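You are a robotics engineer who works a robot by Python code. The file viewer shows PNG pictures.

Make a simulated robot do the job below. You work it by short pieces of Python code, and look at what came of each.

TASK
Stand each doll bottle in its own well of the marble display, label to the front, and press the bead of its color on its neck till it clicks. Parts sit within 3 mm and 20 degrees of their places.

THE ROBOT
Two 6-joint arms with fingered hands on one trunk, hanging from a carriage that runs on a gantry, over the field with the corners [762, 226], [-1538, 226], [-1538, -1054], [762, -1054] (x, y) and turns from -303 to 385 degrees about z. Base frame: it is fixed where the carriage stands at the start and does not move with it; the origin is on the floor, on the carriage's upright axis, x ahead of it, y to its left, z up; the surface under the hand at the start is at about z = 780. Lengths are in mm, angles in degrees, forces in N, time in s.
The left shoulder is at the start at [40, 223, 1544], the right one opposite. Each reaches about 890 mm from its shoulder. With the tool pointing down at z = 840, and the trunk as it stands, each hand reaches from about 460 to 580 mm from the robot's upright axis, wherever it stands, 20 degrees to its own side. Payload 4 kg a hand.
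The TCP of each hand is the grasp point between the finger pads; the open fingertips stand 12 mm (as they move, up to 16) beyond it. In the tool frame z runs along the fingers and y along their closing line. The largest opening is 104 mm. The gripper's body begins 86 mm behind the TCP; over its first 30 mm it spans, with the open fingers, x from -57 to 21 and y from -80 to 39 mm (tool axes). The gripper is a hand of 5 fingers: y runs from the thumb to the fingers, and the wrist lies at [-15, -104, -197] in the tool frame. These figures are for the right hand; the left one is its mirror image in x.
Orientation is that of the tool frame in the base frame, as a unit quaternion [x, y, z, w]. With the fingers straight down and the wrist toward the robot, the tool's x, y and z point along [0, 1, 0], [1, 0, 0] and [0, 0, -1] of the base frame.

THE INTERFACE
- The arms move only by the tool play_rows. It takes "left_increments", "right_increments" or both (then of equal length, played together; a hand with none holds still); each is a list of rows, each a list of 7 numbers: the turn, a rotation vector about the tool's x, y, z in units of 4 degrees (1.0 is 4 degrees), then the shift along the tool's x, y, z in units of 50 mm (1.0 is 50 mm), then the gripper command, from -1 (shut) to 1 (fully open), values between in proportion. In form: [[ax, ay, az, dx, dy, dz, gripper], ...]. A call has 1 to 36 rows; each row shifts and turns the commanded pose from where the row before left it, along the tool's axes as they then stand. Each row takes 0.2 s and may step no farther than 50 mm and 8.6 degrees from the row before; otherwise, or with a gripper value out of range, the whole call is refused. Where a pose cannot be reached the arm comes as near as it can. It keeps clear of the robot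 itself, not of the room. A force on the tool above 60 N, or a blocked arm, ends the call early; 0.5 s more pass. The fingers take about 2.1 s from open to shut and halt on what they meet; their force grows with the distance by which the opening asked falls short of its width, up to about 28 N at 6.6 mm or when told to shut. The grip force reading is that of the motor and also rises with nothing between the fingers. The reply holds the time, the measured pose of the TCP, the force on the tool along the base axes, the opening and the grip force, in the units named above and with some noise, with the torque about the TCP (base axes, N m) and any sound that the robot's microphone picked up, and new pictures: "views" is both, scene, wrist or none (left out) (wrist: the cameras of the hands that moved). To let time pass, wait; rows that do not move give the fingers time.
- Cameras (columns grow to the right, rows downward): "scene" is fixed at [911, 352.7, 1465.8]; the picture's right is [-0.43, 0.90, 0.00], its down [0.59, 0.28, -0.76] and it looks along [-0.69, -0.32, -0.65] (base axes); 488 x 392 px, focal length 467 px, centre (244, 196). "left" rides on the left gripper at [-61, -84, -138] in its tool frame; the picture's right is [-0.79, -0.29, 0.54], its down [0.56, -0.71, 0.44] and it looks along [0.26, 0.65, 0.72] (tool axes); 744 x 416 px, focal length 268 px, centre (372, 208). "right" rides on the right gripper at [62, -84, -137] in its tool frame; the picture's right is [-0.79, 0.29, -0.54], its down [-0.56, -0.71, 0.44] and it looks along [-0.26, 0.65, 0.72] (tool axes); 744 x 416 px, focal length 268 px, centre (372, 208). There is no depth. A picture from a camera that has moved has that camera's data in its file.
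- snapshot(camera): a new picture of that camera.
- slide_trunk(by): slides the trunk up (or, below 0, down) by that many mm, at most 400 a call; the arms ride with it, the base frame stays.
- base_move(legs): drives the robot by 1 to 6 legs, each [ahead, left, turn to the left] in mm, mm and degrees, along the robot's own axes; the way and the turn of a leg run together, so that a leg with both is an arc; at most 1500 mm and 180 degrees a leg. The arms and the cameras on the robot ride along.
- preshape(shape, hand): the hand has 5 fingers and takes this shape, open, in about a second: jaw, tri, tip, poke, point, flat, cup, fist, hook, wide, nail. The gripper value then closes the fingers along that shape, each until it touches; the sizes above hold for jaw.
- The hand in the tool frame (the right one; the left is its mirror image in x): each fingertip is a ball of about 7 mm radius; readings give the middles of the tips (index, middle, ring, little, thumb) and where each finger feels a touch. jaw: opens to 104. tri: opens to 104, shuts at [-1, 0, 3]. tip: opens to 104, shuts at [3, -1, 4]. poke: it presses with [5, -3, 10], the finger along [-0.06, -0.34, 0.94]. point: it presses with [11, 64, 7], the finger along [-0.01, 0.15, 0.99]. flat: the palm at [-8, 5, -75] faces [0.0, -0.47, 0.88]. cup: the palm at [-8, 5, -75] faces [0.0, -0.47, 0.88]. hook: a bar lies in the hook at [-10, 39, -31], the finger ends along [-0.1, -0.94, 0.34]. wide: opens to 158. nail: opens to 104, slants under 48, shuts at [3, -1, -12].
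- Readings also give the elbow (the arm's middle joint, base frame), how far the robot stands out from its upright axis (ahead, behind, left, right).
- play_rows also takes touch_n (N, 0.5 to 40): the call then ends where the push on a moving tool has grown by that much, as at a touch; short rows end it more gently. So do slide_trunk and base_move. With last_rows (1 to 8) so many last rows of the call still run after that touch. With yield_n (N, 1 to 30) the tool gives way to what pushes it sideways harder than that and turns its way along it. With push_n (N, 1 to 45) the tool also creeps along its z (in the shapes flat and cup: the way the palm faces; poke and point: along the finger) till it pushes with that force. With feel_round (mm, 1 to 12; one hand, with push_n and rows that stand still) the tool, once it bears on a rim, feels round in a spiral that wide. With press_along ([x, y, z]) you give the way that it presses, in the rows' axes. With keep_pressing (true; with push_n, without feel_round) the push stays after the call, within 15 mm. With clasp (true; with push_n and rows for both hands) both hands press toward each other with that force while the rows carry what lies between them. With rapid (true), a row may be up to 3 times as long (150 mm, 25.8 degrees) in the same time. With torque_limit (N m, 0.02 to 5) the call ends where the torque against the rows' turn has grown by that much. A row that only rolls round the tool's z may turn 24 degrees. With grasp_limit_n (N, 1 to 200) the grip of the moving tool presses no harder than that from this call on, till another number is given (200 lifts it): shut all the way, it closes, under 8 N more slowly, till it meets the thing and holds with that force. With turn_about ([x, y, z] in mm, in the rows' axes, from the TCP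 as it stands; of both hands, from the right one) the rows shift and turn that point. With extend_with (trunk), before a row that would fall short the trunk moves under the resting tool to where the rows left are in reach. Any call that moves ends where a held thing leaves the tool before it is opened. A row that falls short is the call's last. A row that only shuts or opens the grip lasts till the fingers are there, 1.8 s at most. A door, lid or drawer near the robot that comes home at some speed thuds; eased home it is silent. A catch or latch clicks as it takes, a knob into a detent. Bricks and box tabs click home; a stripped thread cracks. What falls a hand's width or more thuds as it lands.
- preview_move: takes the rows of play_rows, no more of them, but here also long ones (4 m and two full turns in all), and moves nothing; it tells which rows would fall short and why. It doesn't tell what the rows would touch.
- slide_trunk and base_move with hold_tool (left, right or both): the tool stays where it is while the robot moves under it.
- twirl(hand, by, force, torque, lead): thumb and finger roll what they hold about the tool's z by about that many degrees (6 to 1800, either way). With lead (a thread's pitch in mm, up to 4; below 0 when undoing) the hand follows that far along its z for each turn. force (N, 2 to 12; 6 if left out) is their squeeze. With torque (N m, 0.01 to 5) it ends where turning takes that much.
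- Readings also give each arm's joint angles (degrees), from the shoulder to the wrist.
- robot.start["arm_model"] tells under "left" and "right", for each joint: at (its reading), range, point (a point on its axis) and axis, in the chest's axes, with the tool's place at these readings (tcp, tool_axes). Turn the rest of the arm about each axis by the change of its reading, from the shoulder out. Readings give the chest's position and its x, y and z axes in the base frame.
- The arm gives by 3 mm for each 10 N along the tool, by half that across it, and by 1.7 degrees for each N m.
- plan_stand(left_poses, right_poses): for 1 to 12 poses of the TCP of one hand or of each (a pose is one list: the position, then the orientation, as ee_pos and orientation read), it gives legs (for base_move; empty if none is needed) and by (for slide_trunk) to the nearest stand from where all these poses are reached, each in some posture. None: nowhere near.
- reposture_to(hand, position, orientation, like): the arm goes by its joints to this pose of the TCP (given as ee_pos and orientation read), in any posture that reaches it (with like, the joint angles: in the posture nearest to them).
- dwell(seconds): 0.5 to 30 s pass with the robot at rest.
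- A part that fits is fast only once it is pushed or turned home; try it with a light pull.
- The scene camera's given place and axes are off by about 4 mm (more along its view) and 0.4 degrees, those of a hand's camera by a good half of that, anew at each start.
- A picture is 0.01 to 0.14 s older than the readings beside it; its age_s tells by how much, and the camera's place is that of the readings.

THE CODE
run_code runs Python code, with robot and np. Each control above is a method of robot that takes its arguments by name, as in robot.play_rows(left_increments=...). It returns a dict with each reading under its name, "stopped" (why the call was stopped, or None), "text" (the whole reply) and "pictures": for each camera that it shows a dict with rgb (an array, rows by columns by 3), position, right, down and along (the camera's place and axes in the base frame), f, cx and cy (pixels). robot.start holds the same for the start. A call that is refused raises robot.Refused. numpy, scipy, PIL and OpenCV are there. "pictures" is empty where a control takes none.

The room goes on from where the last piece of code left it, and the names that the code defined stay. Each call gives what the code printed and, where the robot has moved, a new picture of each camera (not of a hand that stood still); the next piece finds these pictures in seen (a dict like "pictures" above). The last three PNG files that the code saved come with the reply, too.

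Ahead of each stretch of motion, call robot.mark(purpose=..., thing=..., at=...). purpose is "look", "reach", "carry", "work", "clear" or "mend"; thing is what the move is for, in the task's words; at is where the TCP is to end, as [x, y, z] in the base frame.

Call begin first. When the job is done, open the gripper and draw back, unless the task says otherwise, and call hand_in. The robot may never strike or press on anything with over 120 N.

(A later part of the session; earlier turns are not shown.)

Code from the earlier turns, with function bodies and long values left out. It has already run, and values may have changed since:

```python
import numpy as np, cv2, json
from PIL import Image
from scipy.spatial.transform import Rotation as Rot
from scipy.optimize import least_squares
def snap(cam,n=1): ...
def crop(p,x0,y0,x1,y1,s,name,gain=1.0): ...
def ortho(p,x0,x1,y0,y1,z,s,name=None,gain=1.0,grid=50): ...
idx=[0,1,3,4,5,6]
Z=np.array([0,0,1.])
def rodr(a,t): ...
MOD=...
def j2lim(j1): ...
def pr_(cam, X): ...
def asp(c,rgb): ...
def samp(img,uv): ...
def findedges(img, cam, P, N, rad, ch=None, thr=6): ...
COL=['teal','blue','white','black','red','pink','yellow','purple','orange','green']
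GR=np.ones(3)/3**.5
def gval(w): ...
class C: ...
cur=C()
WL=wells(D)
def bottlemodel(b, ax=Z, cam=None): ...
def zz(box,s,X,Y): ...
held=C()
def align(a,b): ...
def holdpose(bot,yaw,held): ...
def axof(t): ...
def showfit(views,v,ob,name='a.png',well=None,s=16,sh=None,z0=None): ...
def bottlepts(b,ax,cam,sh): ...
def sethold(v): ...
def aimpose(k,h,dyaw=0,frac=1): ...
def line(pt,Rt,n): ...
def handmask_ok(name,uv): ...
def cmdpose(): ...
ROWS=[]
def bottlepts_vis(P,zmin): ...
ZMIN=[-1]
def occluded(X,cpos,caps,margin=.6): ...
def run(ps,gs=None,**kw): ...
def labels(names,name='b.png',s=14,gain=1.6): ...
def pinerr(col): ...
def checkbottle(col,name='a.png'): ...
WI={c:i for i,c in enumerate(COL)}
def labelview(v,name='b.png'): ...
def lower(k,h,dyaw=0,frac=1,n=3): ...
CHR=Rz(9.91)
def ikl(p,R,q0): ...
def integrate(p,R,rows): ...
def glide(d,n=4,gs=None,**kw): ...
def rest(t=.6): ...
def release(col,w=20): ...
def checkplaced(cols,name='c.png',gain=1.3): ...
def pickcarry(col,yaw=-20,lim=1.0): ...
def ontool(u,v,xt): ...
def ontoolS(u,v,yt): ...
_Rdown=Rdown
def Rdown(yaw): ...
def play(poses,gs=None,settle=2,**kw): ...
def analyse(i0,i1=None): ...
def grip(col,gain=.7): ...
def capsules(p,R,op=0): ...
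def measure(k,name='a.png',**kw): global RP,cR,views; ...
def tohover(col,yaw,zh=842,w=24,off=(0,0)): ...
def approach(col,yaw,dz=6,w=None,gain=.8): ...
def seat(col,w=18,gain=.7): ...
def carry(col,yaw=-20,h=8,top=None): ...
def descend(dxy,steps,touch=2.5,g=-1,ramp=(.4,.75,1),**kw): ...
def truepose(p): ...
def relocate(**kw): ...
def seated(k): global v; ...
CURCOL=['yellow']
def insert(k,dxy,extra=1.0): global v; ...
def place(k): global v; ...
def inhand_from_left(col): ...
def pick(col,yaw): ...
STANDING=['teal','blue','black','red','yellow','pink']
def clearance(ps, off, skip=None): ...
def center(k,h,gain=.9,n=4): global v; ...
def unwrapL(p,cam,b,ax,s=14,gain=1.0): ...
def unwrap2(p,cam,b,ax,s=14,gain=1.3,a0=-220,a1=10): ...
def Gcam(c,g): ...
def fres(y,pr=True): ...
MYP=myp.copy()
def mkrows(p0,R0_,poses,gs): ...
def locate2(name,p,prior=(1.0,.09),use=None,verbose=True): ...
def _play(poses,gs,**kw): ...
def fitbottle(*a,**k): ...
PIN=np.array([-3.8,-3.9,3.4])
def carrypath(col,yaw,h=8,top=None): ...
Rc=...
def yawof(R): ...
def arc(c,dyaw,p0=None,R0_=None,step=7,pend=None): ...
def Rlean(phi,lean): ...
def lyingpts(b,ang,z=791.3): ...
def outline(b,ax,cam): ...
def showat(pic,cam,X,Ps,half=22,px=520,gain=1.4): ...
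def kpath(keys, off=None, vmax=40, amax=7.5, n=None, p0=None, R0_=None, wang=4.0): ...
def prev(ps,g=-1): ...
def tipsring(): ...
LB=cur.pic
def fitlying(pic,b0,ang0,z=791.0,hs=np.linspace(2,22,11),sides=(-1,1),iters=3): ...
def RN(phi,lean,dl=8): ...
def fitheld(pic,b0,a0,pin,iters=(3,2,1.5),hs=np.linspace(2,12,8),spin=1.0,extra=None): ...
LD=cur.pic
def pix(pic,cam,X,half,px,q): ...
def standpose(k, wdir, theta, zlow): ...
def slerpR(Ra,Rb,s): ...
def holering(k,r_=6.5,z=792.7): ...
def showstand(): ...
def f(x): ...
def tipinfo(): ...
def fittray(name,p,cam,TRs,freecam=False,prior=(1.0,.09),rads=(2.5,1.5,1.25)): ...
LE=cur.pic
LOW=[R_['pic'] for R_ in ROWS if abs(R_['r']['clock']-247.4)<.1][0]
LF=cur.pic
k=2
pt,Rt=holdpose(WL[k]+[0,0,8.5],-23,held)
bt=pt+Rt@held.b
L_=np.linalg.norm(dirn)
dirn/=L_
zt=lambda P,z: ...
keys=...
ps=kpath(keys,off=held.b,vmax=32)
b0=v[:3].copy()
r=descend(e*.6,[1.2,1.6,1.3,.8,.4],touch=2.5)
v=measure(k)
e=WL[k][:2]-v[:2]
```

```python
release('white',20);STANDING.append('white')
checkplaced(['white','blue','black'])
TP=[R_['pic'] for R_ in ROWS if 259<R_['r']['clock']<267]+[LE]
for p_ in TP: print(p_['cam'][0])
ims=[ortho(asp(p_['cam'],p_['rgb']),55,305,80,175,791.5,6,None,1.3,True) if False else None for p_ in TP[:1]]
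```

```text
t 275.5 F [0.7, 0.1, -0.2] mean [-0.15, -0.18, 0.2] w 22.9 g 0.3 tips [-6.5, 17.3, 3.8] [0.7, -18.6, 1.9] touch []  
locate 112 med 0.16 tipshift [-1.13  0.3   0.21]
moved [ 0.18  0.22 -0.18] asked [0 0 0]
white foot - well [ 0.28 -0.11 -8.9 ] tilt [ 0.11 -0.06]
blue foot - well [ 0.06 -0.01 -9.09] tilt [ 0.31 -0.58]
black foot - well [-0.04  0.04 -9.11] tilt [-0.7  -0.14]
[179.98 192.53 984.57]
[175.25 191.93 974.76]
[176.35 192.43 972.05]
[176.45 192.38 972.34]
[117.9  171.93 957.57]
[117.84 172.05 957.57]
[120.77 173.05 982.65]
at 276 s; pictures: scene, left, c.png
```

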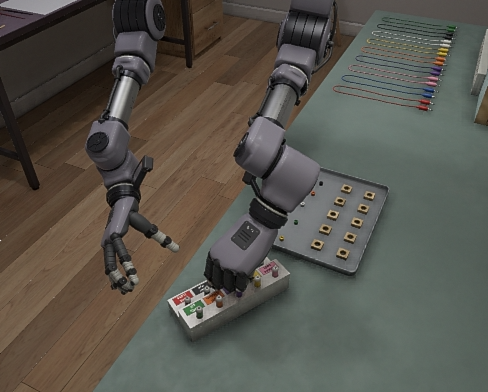

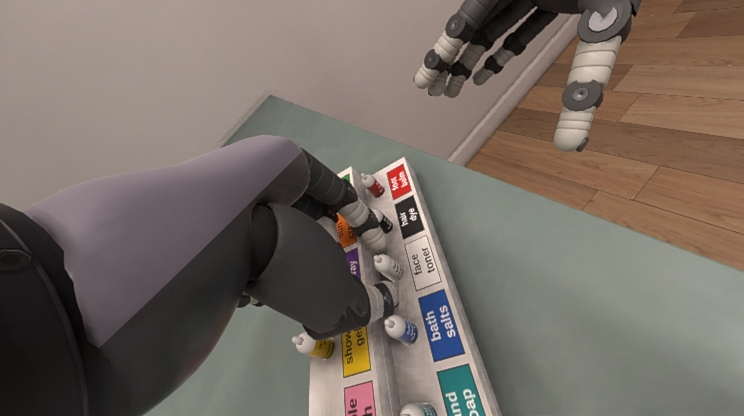

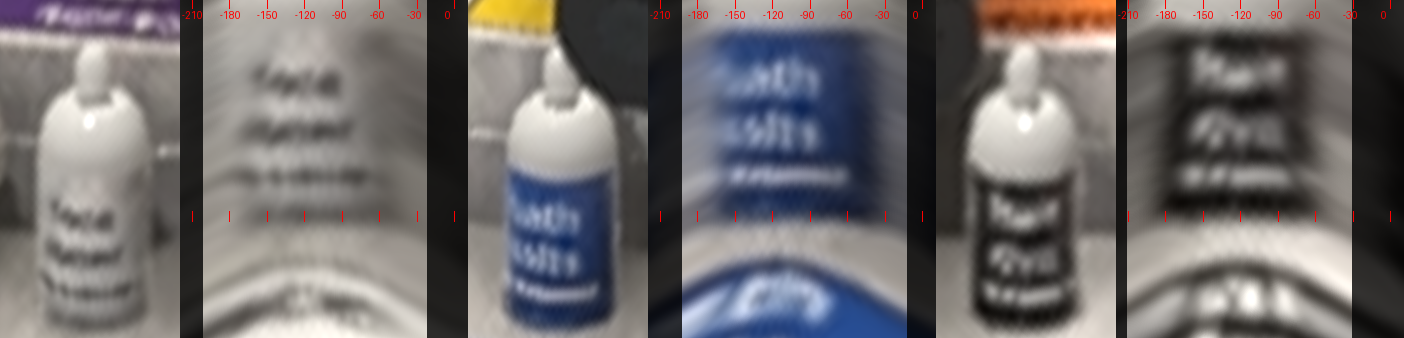

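```python
BEAD={'black':(85,157),'orange':(127,152),'white':(176,154),'green':(226,150),'yellow':(283,140),'purple':(77,103),'teal':(128,109),'red':(178,104),'pink':(219,107),'blue':(270,102)}
BEAD={k_:np.array(v_,float)+[-4.5,-1.2] for k_,v_ in BEAD.items()}
ims=[ortho(asp(p_['cam'],p_['rgb']),60,300,85,170,791.5,6,None,1.2,10) for p_ in (TP[1],TP[4])]
Image.fromarray(np.vstack(ims)).save('a.png')
Image.fromarray(np.hstack([crop(LOW,395,0,475,130,7,None,1.6),crop(LOW,370,135,410,200,14,None,1.6)])).save('b.png')
```

```text
at 276 s; pictures: a.png, b.png
```

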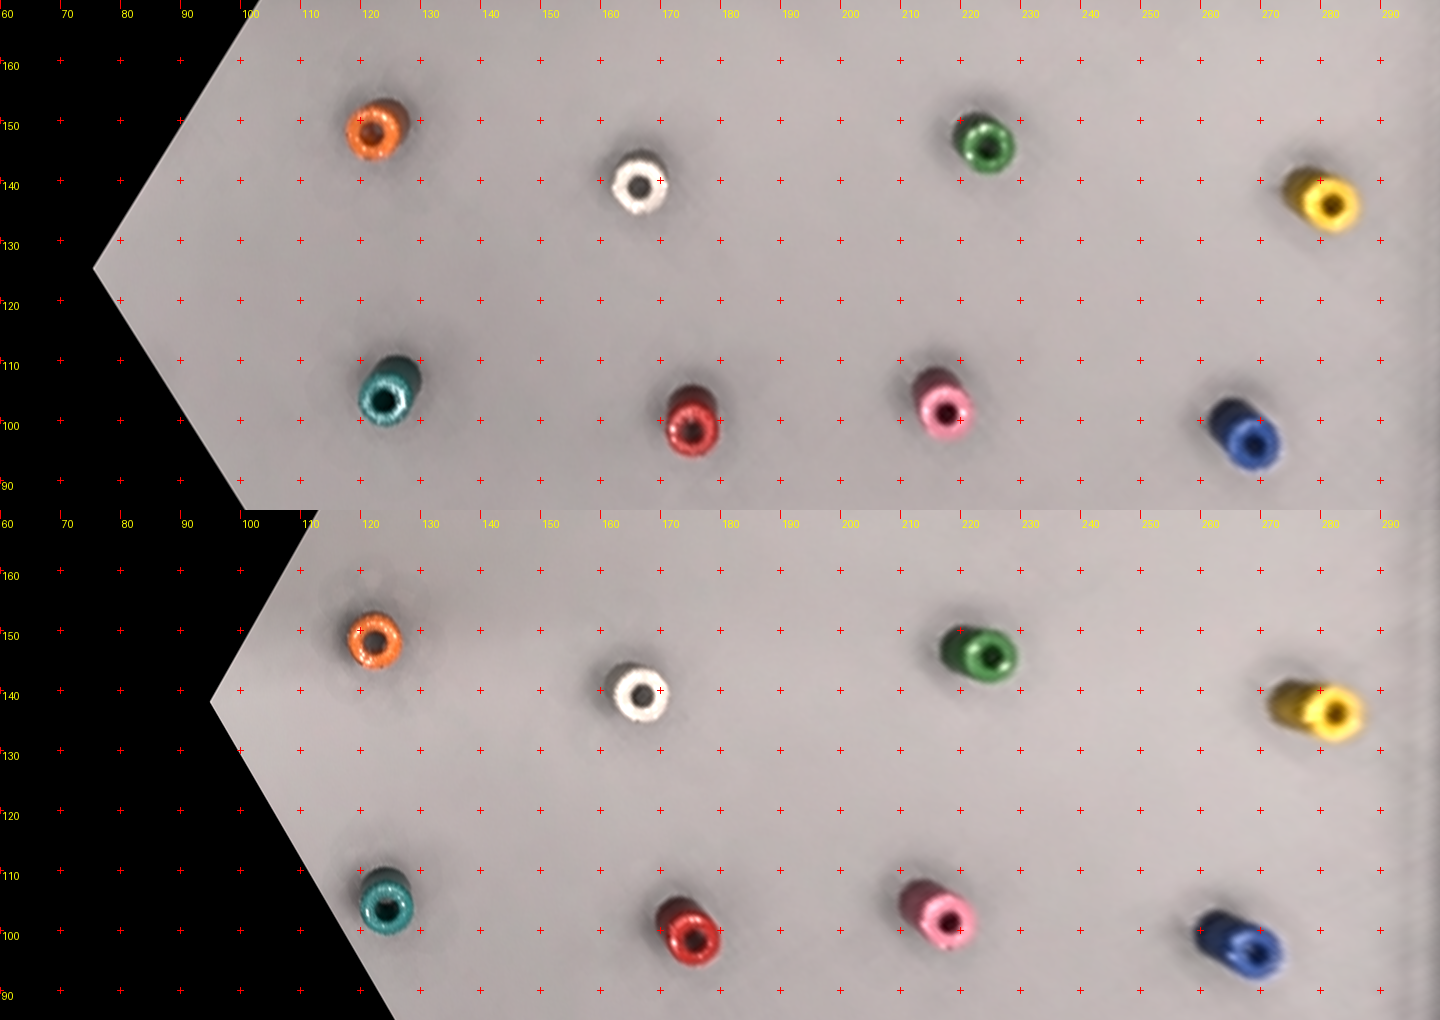

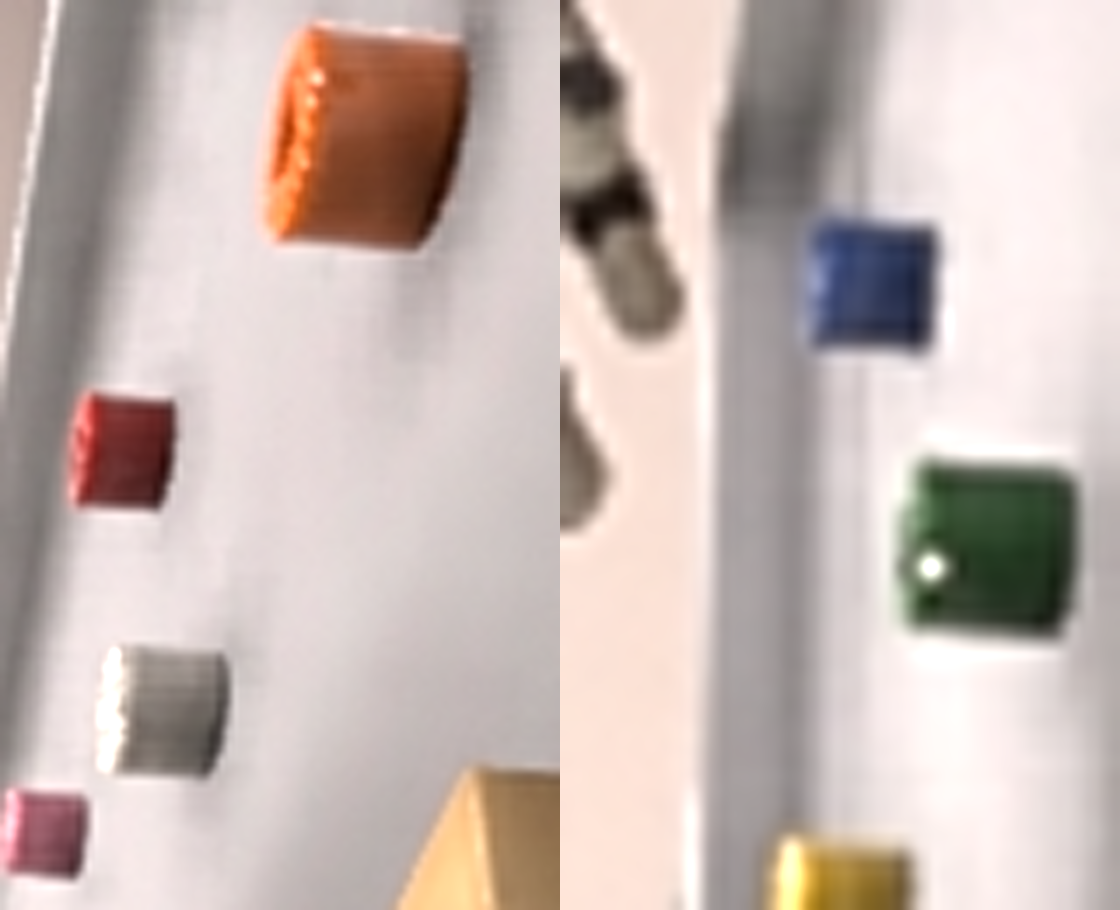

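```python
BS=dict(r=4.35,h=8.0,rh=1.85,c=.7)
def beadpts(b,ax,cam,S):
    # b: centre of the bottom face. returns points, tangents, normals, kinds (0 side,1 near bottom arc,2 far top arc,3 hole)
    d=cam[0]-b;d=d/np.linalg.norm(d);e=np.cross(ax,d);e/=np.linalg.norm(e);f=np.cross(e,ax);P=[];T=[];N=[];K=[]
    r_,h_,c_=S['r'],S['h'],S['c']
    for h in np.linspace(1.2,h_-1.2,6):
        for sg in (-1,1): P.append(b+ax*h+sg*r_*e);T.append(ax);N.append(sg*e);K.append(0)
    for k,hc,fs in [(1,c_,1),(2,h_-c_,-1)]:
        for a in np.radians(np.linspace(-75,75,13)):
            n=fs*np.cos(a)*f+np.sin(a)*e;t=np.cross(ax,n);m=np.cross(t,d);m/=np.linalg.norm(m)
            if m@(n*.3-fs*ax*1.0*abs(np.cos(a))+n*abs(d@ax))<0: m=-m
            P.append(b+ax*hc+(r_-c_)*n+c_*m);T.append(t);N.append(m);K.append(k)
    for a in np.radians(np.arange(0,360,30)):
        n=np.cos(a)*f+np.sin(a)*e;P.append(b+ax*(h_-.3)+S['rh']*n);T.append(np.cross(ax,n));N.append(n);K.append(3)
    return np.array(P),np.array(T),np.array(N),np.array(K)
BC={'black':None,'white':None}
def beadcolour(pic,cam,b):
    c=samp(pic['rgb'].astype(np.float32),pr_(cam,np.array([b+[3*np.cos(t),3*np.sin(t),BS['h']] for t in np.linspace(0,6,12)]))).mean(0);return c
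def beadedges(pic,cam,b,ax,S,col,rad,caps=[]):
    P,T,N,K=beadpts(b,ax,cam,S);img=pic['rgb'].astype(np.float32)
    ch=np.tile(GR,(len(P),1)).astype(float)
    if col in BCH: ch[K<3]=BCH[col]
    elif col=='white': ch[K==2]*=-1
    uv,n,ok,g=findedges(img,cam,(P,T),N,rad,ch,thr=6)
    if col=='white':
        u2,_,o2,_=findedges(img,cam,(P,T),N,rad,None,thr=6);m=K<2;uv[m]=u2[m];ok[m]=o2[m]
    if len(caps): ok&=~occluded(P,cam[0],caps,.3)
    d=cam[0]-b;el=(d@ax)/np.linalg.norm(d)
    if el<.55 or col=='black': ok&=K!=3
    if el>.95: ok&=K!=0
    return uv,n,ok
def fitbead(views,b,ax,col,sig=(3,3,.02,.01,.01),free=[],caps=[],rads=(3,2,1.25),verbose=True):
    v0=np.r_[b,np.degrees(np.arctan(ax[:2]/ax[2]))];v=np.r_[v0,[BS[k] for k in free]]
    shp=lambda v:dict(BS,**dict(zip(free,v[5:])))
    for rad in rads:
        ob=[beadedges(p,c,v[:3],axof(v[3:5]),shp(v),col,rad,caps) for p,c in views]
        def f(v):
            res=[(v[:5]-v0)/sig,(v[5:]-[BS[k] for k in free])/1.]
            for (p,cam),(uv,n,ok) in zip(views,ob):
                e=((pr_(cam,beadpts(v[:3],axof(v[3:5]),cam,shp(v))[0])-uv)*n).sum(1)[ok];c=(rad*.35)**2
                res.append(np.sign(e)*np.sqrt(c*np.log1p(e*e/c))/.35)
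            return np.concatenate(res)
        s=least_squares(f,v);v=s.x
    sd=np.sqrt(np.diag(np.linalg.inv(s.jac.T@s.jac)))
    if verbose: print(col,'bead',v.round(2),'sd',sd[:5].round(2),'n',[int(o[2].sum()) for o in ob])
    return v,ob,shp(v)
BEAD.update({'orange':(122,148.5),'white':(166,140),'green':(223,146),'yellow':(280,137),'teal':(124,104.5),'red':(175,100),'pink':(217,102),'blue':(267,97)})
BCH={}
for c_ in ['orange','green','yellow','teal','red','pink','blue']:
    cc=beadcolour(TP[4],TP[4]['cam'],np.r_[BEAD[c_],785.5]);bg=samp(TP[4]['rgb'].astype(np.float32),pr_(TP[4]['cam'],np.array([np.r_[np.array(BEAD[c_])+[0,-12],785.5]])))[0]
    d=(cc/cc.sum()-bg/bg.sum());d-=bg*(d@bg)/(bg@bg);BCH[c_]=-d/np.linalg.norm(d);print(c_,cc.round(0),BCH[c_].round(2))
BCH['purple']=-np.array([.15,-.77,.62])
for c_ in ['orange','green','yellow','teal','red','pink','blue','white']:
    vw=[(p_,p_['cam']) for p_ in (TP[1],TP[4],LE,LOW)]
    if c_=='teal': vw=vw[:3]
    v,ob,sh=fitbead(vw,np.r_[BEAD[c_],785.3],Z,c_,sig=(3,3,1.5,.01,.01),free=['r','h','rh'])
```

```text
orange [222. 126.  78.] [-0.75  0.16  0.64]
green [ 84. 124.  80.] [ 0.42 -0.82  0.38]
yellow [234. 193.  84.] [-0.54 -0.23  0.81]
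teal [ 83. 134. 133.] [ 0.8  -0.42 -0.42]
red [171.  62.  58.] [-0.8   0.4   0.45]
pink [219. 135. 152.] [-0.78  0.57  0.26]
blue [ 74.  92. 144.] [ 0.6   0.15 -0.79]
orange bead [122.41 148.01 785.02  -0.     0.     4.27   7.96   2.12] sd [0.02 0.02 0.04 0.01 0.01] n [45, 38, 38, 38]
green bead [224.48 145.71 790.65  -0.     0.     4.04   2.36   2.02] sd [0.07 0.04 0.28 0.01 0.01] n [47, 42, 47, 3]
yellow bead [281.21 136.38 785.51  -0.    -0.     4.06   7.78   1.86] sd [0.07 0.04 0.09 0.01 0.01] n [45, 49, 48, 38]
teal bead [124.38 104.11 785.38  -0.    -0.     4.19   8.04   2.07] sd [0.02 0.07 0.84 0.01 0.01] n [35, 36, 36]
red bead [175.23  98.93 785.33   0.    -0.     4.24   7.76   2.19] sd [0.03 0.04 0.06 0.01 0.01] n [45, 41, 39, 38]
pink bead [217.34 101.87 785.22   0.     0.     4.28   8.09   1.82] sd [0.04 0.04 0.08 0.01 0.01] n [46, 50, 47, 38]
blue bead [268.39  96.57 786.03  -0.    -0.     3.9    7.18   1.74] sd [0.08 0.06 0.1  0.01 0.01] n [36, 48, 45, 32]
white bead [166.56 139.37 784.95   0.    -0.     4.33   8.2    1.98] sd [0.03 0.03 0.06 0.01 0.01] n [33, 48, 34, 38]
at 276 s; pictures: none, as the robot has not moved
```

```python
BS.update(r=4.27,h=8.0,rh=2.0);ZF=785.1
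BEAD.update({'green':(224,145.7),'yellow':(281.2,136.4),'blue':(268.4,96.6)})
for c_ in ['orange','green','yellow','teal','red','pink','blue','white']:
    vw=[(p_,p_['cam']) for p_ in (TP[1],TP[4],LE)]
    v,ob,sh=fitbead(vw,np.r_[BEAD[c_],ZF],Z,c_,sig=(3,3,.02,.01,.01));BEAD[c_]=v[:2]
for c_ in ['black','purple']:
    v,ob,sh=fitbead([(LB,LB['cam']),(LD,LD['cam'])],np.r_[np.array(BEAD[c_])+[4.5,1.2]+([0,-2] if c_=='black' else [0,0]),ZF],Z,c_,sig=(3,3,.02,.01,.01),rads=(5,3,2,1.25));BEAD[c_]=v[:2]+[-4.45,-1.1]
print({k_:np.round(v_,1).tolist() for k_,v_ in BEAD.items()})
NB=np.array([-3.6,-4.5,-6.5])   # first guess: middle of the bead's bottom face in my tool frame
q0=np.array([-20,5,0,100,30,-40,-40.])
for c_ in COL:
    o=[]
    for y in (-15,-22,-30,-38):
        Rg=_Rdown(y);q=ikl(np.r_[BEAD[c_],ZF]-Rg@NB,Rg,q0);q2=ikl(WL[WI[c_]]+[0,0,20]-Rg@NB,Rg,[15,-5,0,65,15,-45,-35]);q3=ikl(WL[WI[c_]]+[0,0,55]-Rg@NB,Rg,[15,-5,0,65,15,-45,-35])
        o.append('%d: pick %.1f/%d place %.1f %.1f el %d'%(y,q[1]-j2lim(q[0]),q[3],q2[1]-j2lim(q2[0]),q3[1]-j2lim(q3[0]),q2[3]))
    print(c_,o)
Image.fromarray(np.hstack([showat(LB,LB['cam'],np.r_[BEAD[c_]+[4.45,1.1],789],[beadpts(np.r_[BEAD[c_]+[4.45,1.1],ZF],Z,LB['cam'],BS)[0]],half=10,px=400) for c_ in ('black','purple')]+[showat(LE,LE['cam'],np.r_[BEAD[c_],789],[beadpts(np.r_[BEAD[c_],ZF],Z,LE['cam'],BS)[0]],half=10,px=400) for c_ in ('pink','green')])).save('a.png')
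```

```text
orange bead [122.41 148.02 785.11  -0.     0.  ] sd [0.02 0.03 0.02 0.01 0.01] n [45, 36, 38]
green bead [224.25 145.85 785.1   -0.     0.  ] sd [0.05 0.04 0.02 0.01 0.01] n [36, 34, 35]
yellow bead [281.38 136.34 785.1   -0.    -0.  ] sd [0.06 0.04 0.02 0.01 0.01] n [45, 49, 49]
teal bead [124.38 104.04 785.1   -0.     0.  ] sd [0.02 0.03 0.02 0.01 0.01] n [32, 33, 36]
red bead [175.29  98.87 785.1    0.     0.  ] sd [0.03 0.03 0.02 0.01 0.01] n [45, 44, 43]
pink bead [217.44 101.81 785.1    0.    -0.  ] sd [0.04 0.03 0.02 0.01 0.01] n [47, 50, 47]
blue bead [268.31  96.68 785.1   -0.    -0.  ] sd [0.06 0.05 0.02 0.01 0.01] n [36, 44, 40]
white bead [166.61 139.38 785.1    0.    -0.  ] sd [0.03 0.03 0.02 0.01 0.01] n [34, 46, 33]
black bead [ 84.51 154.21 785.1   -0.    -0.  ] sd [0.04 0.06 0.02 0.01 0.01] n [38, 38]
purple bead [ 77.19 102.36 785.1   -0.    -0.  ] sd [0.06 0.08 0.02 0.01 0.01] n [35, 33]
{'black': [80.1, 153.1], 'orange': [122.4, 148.0], 'white': [166.6, 139.4], 'green': [224.2, 145.8], 'yellow': [281.4, 136.3], 'purple': [72.7, 101.3], 'teal': [124.4, 104.0], 'red': [175.3, 98.9], 'pink': [217.4, 101.8], 'blue': [268.3, 96.7]}
teal ['-15: pick 6.7/106 place 6.5 5.9 el 83', '-22: pick 9.0/106 place 8.1 7.6 el 82', '-30: pick 11.3/106 place 9.7 9.4 el 81', '-38: pick 13.3/106 place 11.1 10.9 el 79']
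blue ['-15: pick 3.2/92 place 3.6 2.8 el 76', '-22: pick 5.0/92 place 5.1 4.4 el 76', '-30: pick 6.9/92 place 6.7 6.1 el 74', '-38: pick 8.5/91 place 8.2 7.7 el 72']
white ['-15: pick 12.2/102 place 1.5 0.4 el 68', '-22: pick 14.4/102 place 3.0 2.0 el 68', '-30: pick 16.6/102 place 4.7 3.8 el 66', '-38: pick 18.5/102 place 6.2 5.4 el 64']
black ['-15: pick 17.6/107 place 0.1 -1.1 el 59', '-22: pick 20.1/107 place 1.6 0.5 el 58', '-30: pick 22.6/107 place 3.4 2.2 el 57', '-38: pick 24.6/107 place 5.1 3.9 el 54']
red ['-15: pick 4.6/102 place -0.2 -1.8 el 47', '-22: pick 6.7/102 place 1.3 -0.2 el 46', '-30: pick 9.0/102 place 3.1 1.6 el 44', '-38: pick 10.9/102 place 6.0 3.3 el 39']
pink ['-15: pick 4.5/98 place 10.9 10.8 el 82', '-22: pick 6.5/98 place 12.4 12.5 el 81', '-30: pick 8.6/98 place 14.0 14.1 el 79', '-38: pick 10.4/97 place 15.4 15.5 el 77']
yellow ['-15: pick 9.1/90 place 7.9 7.4 el 75', '-22: pick 10.9/90 place 9.5 9.1 el 74', '-30: pick 12.6/89 place 11.2 10.9 el 73', '-38: pick 14.1/88 place 12.6 12.5 el 70']
purple ['-15: pick 7.6/108 place 5.8 5.1 el 67', '-22: pick 10.0/109 place 7.3 6.7 el 66', '-30: pick 12.5/109 place 8.9 8.4 el 64', '-38: pick 14.6/109 place 10.6 10.0 el 62']
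orange ['-15: pick 15.1/105 place 4.4 3.4 el 58', '-22: pick 17.5/105 place 6.0 5.1 el 57', '-30: pick 19.9/105 place 7.8 6.9 el 54', '-38: pick 21.8/105 place 9.5 8.6 el 51']
green ['-15: pick 11.9/97 place 4.0 2.7 el 45', '-22: pick 13.9/97 place 6.2 4.3 el 43', '-30: pick 15.9/96 place 9.0 6.5 el 40', '-38: pick 17.6/95 place 10.7 9.2 el 34']
at 276 s; pictures: a.png
```

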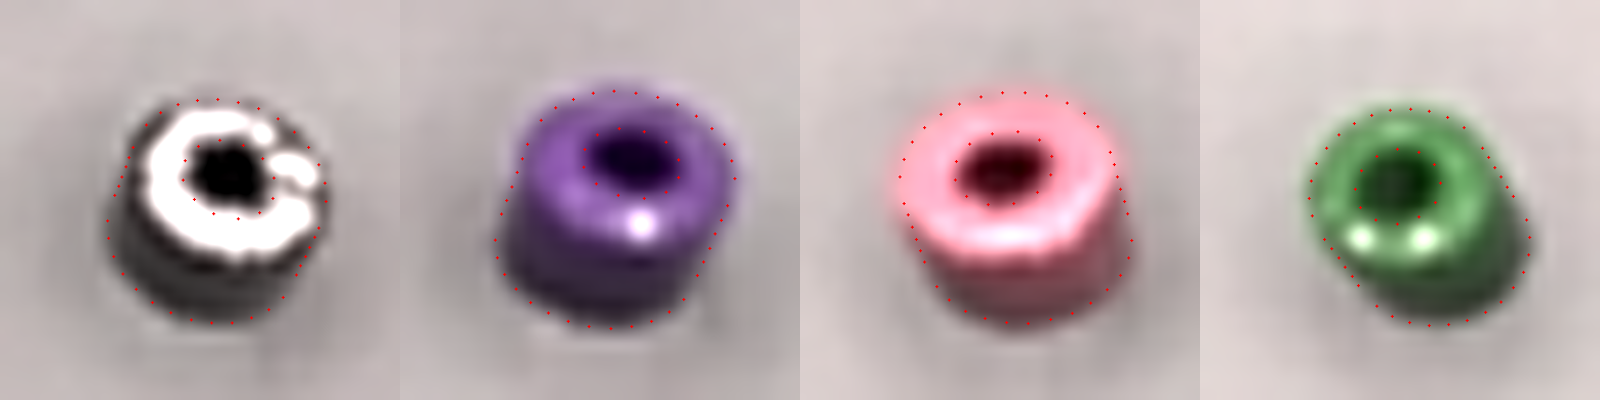

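```python
NB=np.array([-3.9,-3.6,-6.7]);col='pink';yaw=-25
Rg=_Rdown(yaw);B=np.r_[BEAD[col],ZF];c0=cur.p+cur.R@PIN;cg=B+[0,0,44]-Rg@NB+Rg@PIN
dirn=(cg-c0)*[1,1,0];L_=np.linalg.norm(dirn);dirn/=L_
keys=[(c0+[0,0,20],cur.R),(zt(c0+dirn*8,850),cur.R),(zt(c0+dirn*50,860),slerpR(cur.R,Rg,.5)),(zt(c0+dirn*140,852),Rg),(cg,Rg)]
ps=kpath(keys,vmax=40);print(len(ps),prev(ps),clearance(ps,PIN+[0,0,9],'white'))
gs=[cur.g if (p_+R_@PIN-c0)@dirn<70 else gval(70) for p_,R_ in ps]
robot.mark(purpose='reach',thing='pink bead',at=(B-Rg@NB).tolist())
r=run(ps,gs)
r=robot.preshape(shape='nail',hand='left');cur.r=r;cur.g=1;cur.pic=snap('left',4);relocate();print(r['clock'])
v,ob,sh=fitbead([(cur.pic,cur.cam)],B,Z,col);B=np.r_[v[:2],ZF]
p0=cur.p.copy();d=B+[0,0,15]-(cur.p+cur.R@NB)
ps=[(p0+d*f_,Rg) for f_ in (0,.02,.06,.12,.2,.32,.48,.66,.82,.94,1)]
r=run(ps,gval(19));tipinfo()
def showbead(b,ax=Z,half=22): Image.fromarray(showat(cur.pic,cur.cam,b+[0,0,6],[beadpts(b,ax,cur.cam,BS)[0],tipsring()],half=half,px=800,gain=1.3)).save('a.png')
showbead(B);print('err tool',cur.R.T@(B-cur.p)-NB)
```

```text
11 every row is in reach 18.65809459052332
t 278.3 F [-0.5, 0.1, 0.2] mean [-0.1, -0.16, 0.0] w 68.8 g 0.1 tips [-8.7, 41.5, 4.2] [0.1, -42.4, 3.4] touch []  
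locate 96 med 0.12 tipshift [-0.03  0.65  0.31]
true err [1.8  2.33 0.32]
locate 100 med 0.11 tipshift [-0.16  0.62  0.25]
279.2
pink bead [217.28 102.06 785.1   -0.    -0.  ] sd [0.06 0.05 0.02 0.01 0.01] n [50]
t 281.9 F [-0.3, -0.3, -0.1] mean [-0.03, -0.13, 0.02] w 19.2 g 0.1 tips [-7.6, 14.9, -11.9] [-1.1, -18.0, -12.6] touch []  
locate 126 med 0.18 tipshift [0.7  0.15 0.1 ]
true err [-2.74 -2.04 -0.09]
index [-7.6, 14.9, -11.9] [227.4  89.7 806.1]
thumb [-1.1, -18.0, -12.6] [200.4 109.5 807. ]
err tool [ 2.98  1.66 14.92]
at 282 s; pictures: scene, left, a.png
```

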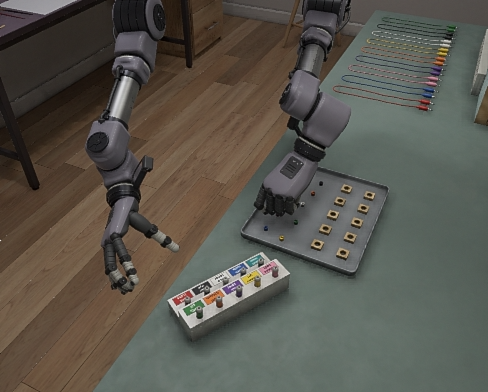

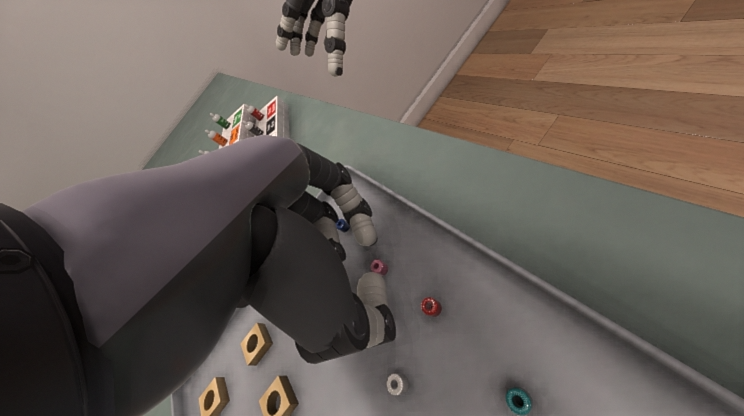

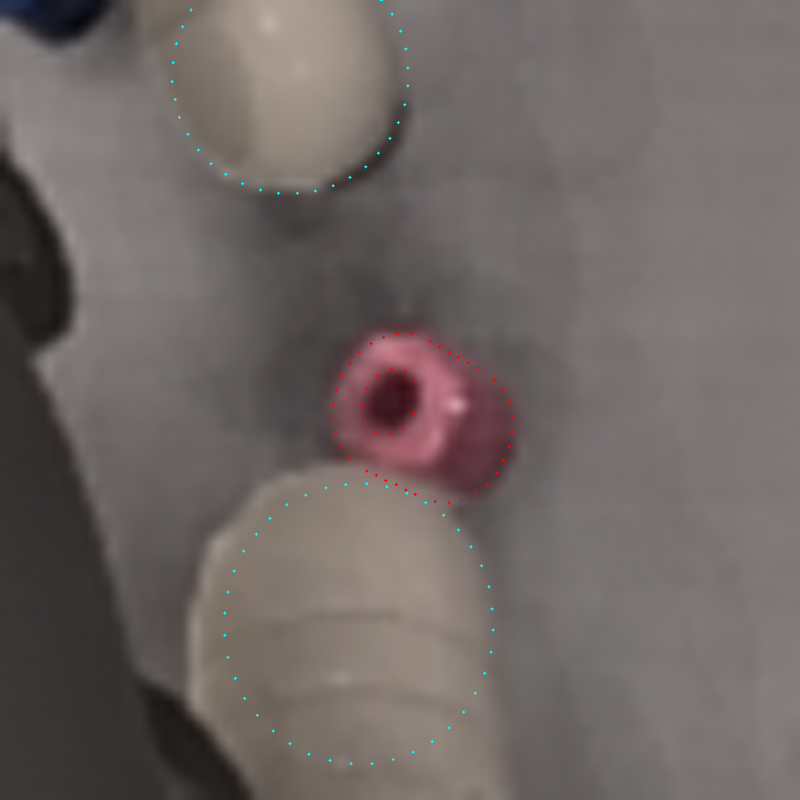

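```python
E=[];pc=None
for R_ in ROWS:
    r_=R_['r'];p=np.array(r_['left_ee_pos']);Rm=Rot.from_quat(r_['left_orientation']).as_matrix()
    if pc is None: pc,Rc=p.copy(),Rm.copy();pp,Rp=p,Rm;continue
    pc0=pc.copy()
    for row in R_['rows']:
        pc=pc+Rc@np.array(row[3:6])*50;Rc=Rc@Rot.from_rotvec(np.radians(np.array(row[:3])*4)).as_matrix()
    if r_['stopped'] or np.linalg.norm(p-pc)>7: 
        print('reset at',r_['clock'],(p-pc).round(1),str(r_['stopped'])[:30]);pc,Rc=p.copy(),Rm.copy()
    E.append((r_['clock'],len(R_['rows']),np.linalg.norm(pc-pc0),*(p-pc),*np.degrees(Rot.from_matrix(Rm@Rc.T).as_rotvec())))
for e_ in E[-62:]: print(np.round(e_,1).tolist())
```

```text
reset at 48.4 [-130.6   49.5   28.8] stopped in row 12 (left hand):
reset at 84.8 [-0.6  1.5 10.8] stopped in row 7 (left hand): 
reset at 89.2 [ 1.7  2.4 -0.6] stopped in row 11 (left hand):
reset at 106.1 [-0.6 -1.4  0.7] stopped in row 12 (left hand):
reset at 190.1 [ 0.1 -0.3  1.1] stopped in row 11 (left hand):
reset at 217.4 [ 5.2 17.8 -1.2] None
reset at 219.6 [ 0.4 -0.4  3.4] stopped in row 8 (left hand): 
reset at 231.4 [1.1 1.3 3.1] stopped in row 11 (left hand):
reset at 274.0 [ 0.4 -2.  -2.5] stopped in row 12 (left hand):
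[147.7, 18.0, 393.3, -0.4, 2.1, -0.6, 0.2, -0.2, -0.3]
[149.2, 7.0, 26.7, -1.0, 1.3, 0.6, 0.4, -0.2, -0.2]
[150.7, 5.0, 6.8, -0.1, 2.8, 0.1, 0.4, -0.2, -0.2]
[152.5, 4.0, 0.8, 0.3, 1.3, -0.6, 0.4, -0.2, -0.2]
[153.3, 0.0, 0.0, 0.5, 1.2, -0.5, 0.3, -0.4, -0.2]
[154.8, 1.0, 0.0, 0.5, 1.3, -0.6, 0.4, -0.4, -0.2]
[155.9, 5.0, 2.0, -0.7, 0.9, 1.3, 0.4, -0.4, -0.2]
[157.2, 1.0, 0.0, -0.8, 0.9, 1.3, 0.4, -0.4, -0.2]
[161.8, 22.0, 430.9, 1.2, 0.8, 1.0, 0.2, -0.2, 0.0]
[163.3, 7.0, 4.2, -0.2, -1.0, 0.2, 0.0, -0.2, -0.1]
[166.0, 12.0, 13.0, -0.5, -1.1, 1.7, 0.2, -0.1, 0.0]
[167.5, 1.0, 0.0, -0.6, -1.5, 1.5, 0.0, -0.0, -0.1]
[172.8, 26.0, 458.2, 2.1, 3.0, 1.3, 0.3, -0.1, -0.2]
[174.3, 7.0, 28.1, 1.0, 1.5, -0.1, 0.6, -0.3, -0.3]
[175.8, 5.0, 5.0, 1.2, 2.4, 1.0, 0.6, -0.3, -0.3]
[177.6, 4.0, 0.5, 0.8, 2.2, 1.4, 0.6, -0.3, -0.3]
[182.5, 24.0, 496.1, 0.0, -0.7, 1.7, 0.0, -0.1, -0.2]
[183.8, 6.0, 5.2, 0.4, -1.0, -0.7, 0.2, -0.1, -0.4]
[184.9, 5.0, 0.7, -1.7, 0.8, -0.1, 0.1, -0.2, -0.2]
[186.2, 5.0, 1.3, -0.8, -0.3, -0.2, 0.1, -0.2, -0.2]
[187.2, 4.0, 1.3, -0.8, -0.7, 1.3, 0.1, -0.2, -0.2]
[190.1, 11.0, 10.5, 0.0, 0.0, 0.0, 0.0, 0.0, 0.0]
[193.9, 6.0, 0.7, 0.6, 0.7, 1.8, 0.1, -0.2, -0.2]
[195.4, 1.0, 0.0, 0.2, 0.9, 1.6, 0.0, -0.3, -0.2]
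[197.7, 11.0, 4.4, -0.1, -0.6, 1.2, 0.1, -0.4, -0.0]
[199.0, 1.0, 0.0, -0.2, -0.7, 1.0, 0.1, -0.4, -0.0]
[201.8, 13.0, 2.8, 0.1, -0.8, -0.1, 0.2, 0.1, -0.1]
[203.3, 1.0, 0.0, 0.2, -0.9, -0.1, 0.2, 0.1, -0.1]
[205.6, 11.0, 2.2, 0.3, 0.4, 0.8, 0.4, -0.4, 0.2]
[206.9, 1.0, 0.0, 0.5, 0.1, 0.9, 0.3, -0.4, 0.3]
[210.2, 14.0, 3.6, 0.5, 0.3, -0.3, 0.2, -0.1, -0.2]
[211.3, 5.0, 0.4, 1.0, -0.0, -0.4, 0.2, -0.2, -2.6]
[212.9, 1.0, 0.0, 1.0, 0.1, -0.4, 0.2, -0.2, -2.6]
[217.4, 22.0, 385.7, 0.0, 0.0, 0.0, 0.0, 0.0, 0.0]
[219.6, 11.0, 15.7, 0.0, 0.0, 0.0, 0.0, 0.0, 0.0]
[221.5, 5.0, 0.0, 0.4, 0.3, 0.5, -0.1, 0.2, -0.0]
[223.5, 9.0, 27.9, -0.4, -1.1, -0.6, -0.0, 0.2, 0.2]
[226.8, 1.0, 0.0, -0.5, -1.2, -0.7, -0.0, 0.2, 0.2]
[228.7, 9.0, 32.4, 1.2, -1.5, -0.8, -0.2, 0.1, -0.1]
[231.4, 11.0, 11.2, 0.0, 0.0, 0.0, 0.0, 0.0, 0.0]
[233.9, 3.0, 0.0, 1.0, -0.4, -1.7, 0.0, 0.0, 0.0]
[235.2, 6.0, 22.0, -0.0, -2.2, -2.3, 0.1, 0.0, -0.1]
[236.1, 0.0, 0.0, 0.1, -2.2, -2.4, -0.0, -0.0, -0.2]
[240.1, 20.0, 92.7, -1.4, -2.5, -2.1, -0.1, -0.2, -0.2]
[241.6, 6.0, 7.9, -0.1, -1.6, -3.1, -0.0, -0.0, -0.3]
[243.0, 5.0, 4.8, -1.0, -1.3, -3.0, -0.0, -0.0, -0.3]
[244.4, 6.0, 5.6, 0.1, -1.6, -2.1, -0.1, -0.0, -0.2]
[245.5, 4.0, 3.1, 0.3, -3.2, -0.7, 0.0, -0.0, -0.4]
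[247.4, 3.0, 0.0, -0.1, -3.2, -0.8, 0.0, -0.0, -0.4]
[251.1, 17.0, 49.3, 1.1, -1.2, -3.3, 0.1, -0.1, -0.1]
[259.6, 12.0, 29.1, -0.1, -1.2, -4.1, 0.1, 0.0, -0.4]
[261.0, 6.0, 13.0, 0.1, -1.4, -2.6, 0.1, 0.0, -0.4]
[262.0, 4.0, 2.3, -0.1, -0.6, -2.5, 0.1, 0.0, -0.4]
[263.1, 1.0, 0.0, -0.1, -0.6, -2.4, 0.1, 0.0, -0.4]
[265.5, 11.0, 18.0, 0.3, -1.1, -2.5, -0.0, -0.2, -0.3]
[266.7, 0.0, 0.0, 0.1, -1.0, -2.6, -0.1, -0.1, -0.3]
[270.0, 16.0, 251.1, 0.4, -3.3, -3.7, -0.2, -0.3, -0.1]
[271.2, 5.0, 5.3, -0.1, -1.3, -2.7, -0.2, -0.3, -0.1]
[274.0, 12.0, 15.4, 0.0, 0.0, 0.0, 0.0, 0.0, 0.0]
[275.5, 1.0, 0.0, 0.2, 0.2, -0.1, 0.0, 0.0, 0.0]
[278.3, 13.0, 228.3, 3.1, 1.3, 2.1, 0.1, 0.1, -0.0]
[281.9, 13.0, 29.5, -0.8, -0.8, 2.5, 0.2, 0.2, -0.2]
at 282 s; pictures: none, as the robot has not moved
```

```python
def jac(q):
    ax,pt,at,tcp,T,rg=MOD['left'];x=np.array(q,float)[idx];Rr=np.eye(3);t=np.zeros(3);A=[];P=[]
    for i in range(6):
        A.append(Rr@ax[i]);P.append(Rr@pt[i]+t)
        Ri=rodr(ax[i]/np.linalg.norm(ax[i]),np.radians(x[i]-at[i]));t=t+Rr@(pt[i]-Ri@pt[i]);Rr=Rr@Ri
    pp=Rr@tcp+t;A=np.array(A);P=np.array(P)
    return np.vstack([CHR@np.cross(A,pp-P).T*np.pi/180,CHR@A.T])
DATA=[];pc=None
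for R_ in ROWS:
    r_=R_['r'];p=np.array(r_['left_ee_pos']);Rm=Rot.from_quat(r_['left_orientation']).as_matrix();q=np.array(r_['left_joint angles'])
    if pc is None: pc,Rc=p.copy(),Rm.copy();qp=q;continue
    Q=[ikl(pc,Rc,qp)];pc0=pc.copy()
    for row in R_['rows']:
        pc=pc+Rc@np.array(row[3:6])*50;Rc=Rc@Rot.from_rotvec(np.radians(np.array(row[:3])*4)).as_matrix();Q.append(ikl(pc,Rc,Q[-1]))
    bad=bool(r_['stopped']) or np.linalg.norm(p-pc)>7
    if bad: pc,Rc=p.copy(),Rm.copy()
    tp=None
    if 'cam' in R_['pic']: a_,b_=truepose(R_['pic']);tp=a_-b_@MYP
    DATA.append(dict(t=r_['clock'],Q=np.array(Q)[:,idx],bad=bad,e=p-pc,er=np.degrees(Rot.from_matrix(Rm@Rc.T).as_rotvec()),et=None if tp is None else tp-pc,J=jac(q),dist=np.linalg.norm(pc-pc0),r=r_));qp=q
def states(w):
    s=np.zeros(6);S=[]
    for d in DATA:
        for dq in np.diff(d['Q'],axis=0): s=np.sign(dq)+(s-np.sign(dq))*np.exp(-np.abs(dq)/w)
        S.append(s.copy())
    return np.array(S)
use=[i for i in range(1,len(DATA)) if not DATA[i]['bad'] and not DATA[i-1]['bad'] and DATA[i]['dist']<35 and DATA[i]['et'] is not None and DATA[i-1]['et'] is not None and not 219<DATA[i]['t']<222 and not 231<DATA[i]['t']<236 and not 243.5<DATA[i]['t']<252 and not 211<DATA[i]['t']<212]
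print(len(use))
for key in ('e','et'):
  for w in (.01,.03,.06,.1,.2,.4,1):
    S=states(w);A_=np.vstack([DATA[i]['J'][:3]*S[i]-DATA[i-1]['J'][:3]*S[i-1] for i in use]);y=np.concatenate([DATA[i][key]-DATA[i-1][key] for i in use])
    c_=np.linalg.lstsq(A_,y,rcond=None)[0];print(key,w,c_.round(3),'rms',y.std().round(2),(y-A_@c_).std().round(2))
```

```text
82
e 0.01 [ 0.01 -0.    0.01 -0.03  0.04 -0.46] rms 0.93 0.92
e 0.03 [ 0.01  0.    0.03 -0.03  0.06 -0.55] rms 0.93 0.92
e 0.06 [ 0.02  0.01  0.04 -0.03  0.09 -0.61] rms 0.93 0.91
e 0.1 [ 0.03  0.01  0.04 -0.04  0.1  -0.66] rms 0.93 0.91
e 0.2 [ 0.03  0.01  0.05 -0.09  0.11 -0.72] rms 0.93 0.91
e 0.4 [ 0.03 -0.    0.05 -0.13  0.1  -0.72] rms 0.93 0.91
e 1 [ 0.03 -0.    0.05 -0.15  0.07 -0.72] rms 0.93 0.91
et 0.01 [ 0.01  0.01  0.02  0.04  0.04 -0.13] rms 0.7 0.69
et 0.03 [ 0.02  0.01  0.03  0.04  0.04 -0.16] rms 0.7 0.68
et 0.06 [ 0.02  0.02  0.03  0.04  0.05 -0.2 ] rms 0.7 0.68
et 0.1 [ 0.02  0.02  0.03  0.03  0.06 -0.26] rms 0.7 0.68
et 0.2 [ 0.02  0.02  0.04 -0.    0.05 -0.36] rms 0.7 0.68
et 0.4 [ 0.02  0.01  0.05 -0.05  0.03 -0.44] rms 0.7 0.68
et 1 [ 0.02  0.01  0.07 -0.07 -0.   -0.5 ] rms 0.7 0.67
at 282 s; pictures: none, as the robot has not moved
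```

```python
mv=[i for i in range(len(DATA)) if DATA[i]['dist']>.3 or DATA[i]['bad']]
rows_=[]
for a_,b_,c_ in zip(mv[:-2],mv[1:-1],mv[2:]):
    if c_ in use and not DATA[b_]['bad'] and DATA[a_]['et'] is not None and DATA[b_]['et'] is not None and not 219<DATA[b_]['t']<252:
        rows_.append((DATA[c_]['et']-DATA[b_]['et'],DATA[b_]['et']-DATA[a_]['et'],DATA[b_]['e']-DATA[a_]['e'],DATA[b_]['et']-DATA[b_]['e'],DATA[b_]['dist'],DATA[c_]['dist'],len(DATA[c_]['Q'])))
print(len(rows_))
for nm,sel in [('after long',lambda r_:r_[4]>35),('after short',lambda r_:r_[4]<=35),('tiny next',lambda r_:r_[4]<=35 and r_[5]<3),('mid next',lambda r_:r_[4]<=35 and r_[5]>=3)]:
    R2=[r_ for r_ in rows_ if sel(r_)];y=np.concatenate([r_[0] for r_ in R2]);m3=np.mean([r_[3] for r_ in R2],0)
    A_=np.stack([np.concatenate([r_[1] for r_ in R2]),np.concatenate([r_[2] for r_ in R2]),np.concatenate([r_[3]-m3 for r_ in R2])],1)
    for cols in ([0],[1],[2],[0,1,2]):
        c_=np.linalg.lstsq(A_[:,cols],y,rcond=None)[0];print(nm,len(R2),cols,c_.round(2),y.std().round(2),(y-A_[:,cols]@c_).std().round(2))
    print(' per axis',np.std([r_[0] for r_ in R2],0).round(2),np.mean([r_[0] for r_ in R2],0).round(2))
print([ (round(d['t']),d['J'].shape) for d in DATA[:1]])
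# joint-space view of the measured error
for i in use[-40:]:
    d=DATA[i];dq=np.linalg.solve(d['J'],np.r_[d['e']-DATA[i-1]['e'],d['er']-DATA[i-1]['er']]);print(d['t'],round(d['dist'],1),(d['Q'][-1]-d['Q'][0]).round(2),dq.round(2),(d['et']-DATA[i-1]['et']).round(1))
```

```text
54
after long 18 [0] [-0.35] 0.92 0.75
after long 18 [1] [-0.3] 0.92 0.79
after long 18 [2] [0.1] 0.92 0.92
after long 18 [0, 1, 2] [-0.36 -0.01  0.23] 0.92 0.74
 per axis [1.08 0.87 0.74] [ 0.27 -0.15  0.04]
after short 36 [0] [-0.29] 0.75 0.71
after short 36 [1] [-0.15] 0.75 0.73
after short 36 [2] [-0.14] 0.75 0.74
after short 36 [0, 1, 2] [-0.2  -0.1  -0.22] 0.75 0.7
 per axis [0.65 0.64 0.91] [-0.04 -0.02  0.2 ]
tiny next 17 [0] [-0.15] 0.62 0.6
tiny next 17 [1] [-0.1] 0.62 0.6
tiny next 17 [2] [-0.09] 0.62 0.61
tiny next 17 [0, 1, 2] [-0.04 -0.14 -0.23] 0.62 0.58
 per axis [0.53 0.77 0.48] [-0.21  0.01 -0.12]
mid next 19 [0] [-0.46] 0.83 0.74
mid next 19 [1] [-0.23] 0.83 0.8
mid next 19 [2] [-0.11] 0.83 0.82
mid next 19 [0, 1, 2] [-0.52  0.06 -0.01] 0.83 0.74
 per axis [0.7  0.48 1.08] [ 0.11 -0.05  0.49]
[(24, (6, 6))]
149.2 26.7 [ 3.23 -2.04 -5.09  5.53 -0.42 -8.2 ] [-0.26 -0.17  0.35 -0.71 -0.01  0.42] [ 0.4 -1.   0.8]
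150.7 6.8 [ 0.76 -0.43 -1.4   1.28  0.14 -1.77] [ 0.22  0.2  -0.23  0.29  0.01 -0.08] [0.8 1.1 0.3]
152.5 0.8 [-0.08 -0.08  0.01  0.    0.04 -0.1 ] [ 0.12 -0.39 -0.05 -0.2  -0.18 -0.16] [-0.6 -1.2  0.5]
153.3 0.0 [0. 0. 0. 0. 0. 0.] [-0.05  0.08 -0.04  0.44  0.3  -0.25] [ 0.2 -0.1  0.2]
154.8 0.0 [0. 0. 0. 0. 0. 0.] [ 0.03 -0.08  0.   -0.28 -0.08  0.14] [ 0.  -0.  -0.2]
155.9 2.0 [ 0.15  0.29 -0.27  0.42  0.12 -0.15] [-0.4   0.15  0.44 -0.3   0.12  0.42] [ 0.3  0.  -0.5]
157.2 0.0 [0. 0. 0. 0. 0. 0.] [-0.02  0.01  0.    0.01  0.01 -0.01] [-0.1  0.  -0. ]
163.3 4.2 [ 1.   -0.89 -1.89 -3.47 -0.66  1.37] [-0.25 -0.06  0.24  0.28 -0.06 -0.23] [-0.4 -0.6  0.5]
166.0 13.0 [ 0.72  0.24 -3.41  0.91  2.58 -1.  ] [-0.13 -0.16  0.44 -0.64 -0.31  0.48] [ 0.2 -0.5  1.7]
167.5 0.0 [0. 0. 0. 0. 0. 0.] [ 0.05  0.06 -0.07  0.34 -0.1  -0.23] [-0.7 -0.5 -0.8]
174.3 28.1 [ 3.95 -5.21 -6.72 -3.97 -2.71 -4.15] [-0.33 -0.26  0.26 -0.47  0.36 -0.11] [ 0.6 -1.  -1.1]
175.8 5.0 [ 0.55 -0.63 -1.25 -0.5  -0.19 -0.88] [-0.05  0.25  0.13  0.24  0.03  0.1 ] [-0.5  0.3  0.6]
177.6 0.5 [ 0.11 -0.08 -0.14 -0.07 -0.06 -0.07] [-0.12  0.06  0.14  0.05  0.06  0.06] [-0.5  0.1  0.5]
183.8 5.2 [ 0.34  0.19 -1.44  0.5   1.06 -0.43] [ 0.25  0.   -0.85  0.08  0.58 -0.34] [ 0.5  1.  -0.9]
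184.9 0.7 [-0.12 -0.07  0.19 -0.11 -0.07  0.06] [-0.56  0.16  1.02  0.16 -0.39  0.08] [-0.7  1.2 -0. ]
186.2 1.3 [ 0.12 -0.11 -0.32 -0.11  0.21  0.05] [ 0.19 -0.11 -0.37 -0.13  0.2   0.07] [ 0.7 -2.2  0. ]
187.2 1.3 [-0.03  0.13  0.02  0.19 -0.01 -0.12] [-0.12 -0.08  0.44 -0.18 -0.31  0.14] [-0.2  0.4  0.5]
195.4 0.0 [0. 0. 0. 0. 0. 0.] [-0.11  0.06  0.17  0.34 -0.   -0.29] [-0.5 -0.1  0. ]
197.7 4.4 [ 17.56   8.45 -22.07  44.43 -15.74 -63.61] [-0.62 -0.19  1.04 -0.47 -0.02  0.6 ] [ 0.9 -0.3 -0.5]
199.0 0.0 [0. 0. 0. 0. 0. 0.] [ 0.   -0.01 -0.04  0.02  0.03 -0.03] [-0.4 -0.3 -0.2]
201.8 2.8 [-17.07  -8.44  21.1  -44.98  16.3   64.26] [ 0.43 -0.02 -0.79 -0.35 -0.09  0.3 ] [ 0.1 -0.5 -0.3]
203.3 0.0 [0. 0. 0. 0. 0. 0.] [ 0.02 -0.01 -0.04 -0.02  0.02  0.02] [-0.   0.   0.1]
205.6 2.2 [ 16.95   8.58 -20.57  45.13 -17.11 -65.2 ] [-1.28  0.    2.48 -0.57 -0.39  0.74] [ 0.3  0.6 -0.6]
206.9 0.0 [0. 0. 0. 0. 0. 0.] [-0.03  0.    0.05  0.1   0.05  0.05] [ 0.1 -0.4  0.2]
210.2 3.6 [-17.82  -9.84  19.82 -55.86  18.57  78.46] [ 0.34  0.16 -0.42  0.9  -0.22 -1.  ] [0.1 0.7 0.1]
212.9 0.0 [0. 0. 0. 0. 0. 0.] [ 0.    0.01  0.    0.02 -0.   -0.01] [-0.   0.  -0.1]
223.5 27.9 [-7.32  2.69 14.15 -0.52  4.3  -0.81] [-0.21 -0.2   0.07 -0.22  0.26  0.1 ] [-0.  -0.4 -0.6]
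226.8 0.0 [0. 0. 0. 0. 0. 0.] [-0.01 -0.01  0.   -0.01  0.01 -0.01] [-0. -0. -0.]
228.7 32.4 [ 10.17  -7.61 -14.16 -10.78 -14.51 -18.46] [ 0.34 -0.14 -0.35 -0.1  -0.17 -0.34] [-0.  -0.2 -0.2]
236.1 0.0 [0. 0. 0. 0. 0. 0.] [ 0.08  0.02 -0.16  0.12 -0.05 -0.16] [ 0.2 -0.1  0.5]
241.6 7.9 [ 1.03 -0.54 -2.56  0.64 -1.25 -1.68] [ 0.37 -0.05 -0.38 -0.39 -0.23  0.27] [0.7 1.  0.4]
243.0 4.8 [ 0.25 -0.4  -1.07  0.29 -0.52 -0.97] [-0.12  0.09  0.03  0.18 -0.01 -0.11] [ 0.8 -0.3  0.2]
259.6 29.1 [ 14.22  -0.85 -11.89   2.5  -23.05   5.27] [-0.04  0.07 -0.11  0.22 -0.06 -0.34] [-1.1 -0.4 -1.6]
261.0 13.0 [-0.16 -0.58 -2.   -0.09  1.78 -1.31] [-0.05  0.03  0.3  -0.04 -0.21  0.17] [-0.5  0.5  2.5]
262.0 2.3 [ 0.21 -0.15 -0.56 -0.03  0.26 -0.28] [-0.01  0.14 -0.01  0.14  0.02  0.01] [ 0.6  0.5 -0.5]
263.1 0.0 [0. 0. 0. 0. 0. 0.] [-0.01  0.    0.02  0.   -0.01  0.01] [0.2 0.  0.3]
265.5 18.0 [-13.34  -0.23   9.52  -1.87  24.37  -6.21] [-0.02 -0.05 -0.04  0.14  0.22 -0.06] [-0.2 -0.6 -0.2]
266.7 0.0 [0. 0. 0. 0. 0. 0.] [ 0.02  0.06 -0.02  0.09 -0.09  0.04] [-0.2  0.1 -0.2]
271.2 5.3 [ 0.22  0.06 -1.23  0.34  0.95 -0.45] [-0.08  0.23  0.33  0.2  -0.26  0.03] [0.7 0.6 0.7]
281.9 29.5 [ 1.    0.06 -6.03  1.17  4.74 -2.11] [-0.58 -0.38  0.5  -0.42 -0.14 -0.26] [-2.7 -2.2 -0.1]
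at 282 s; pictures: none, as the robot has not moved
```

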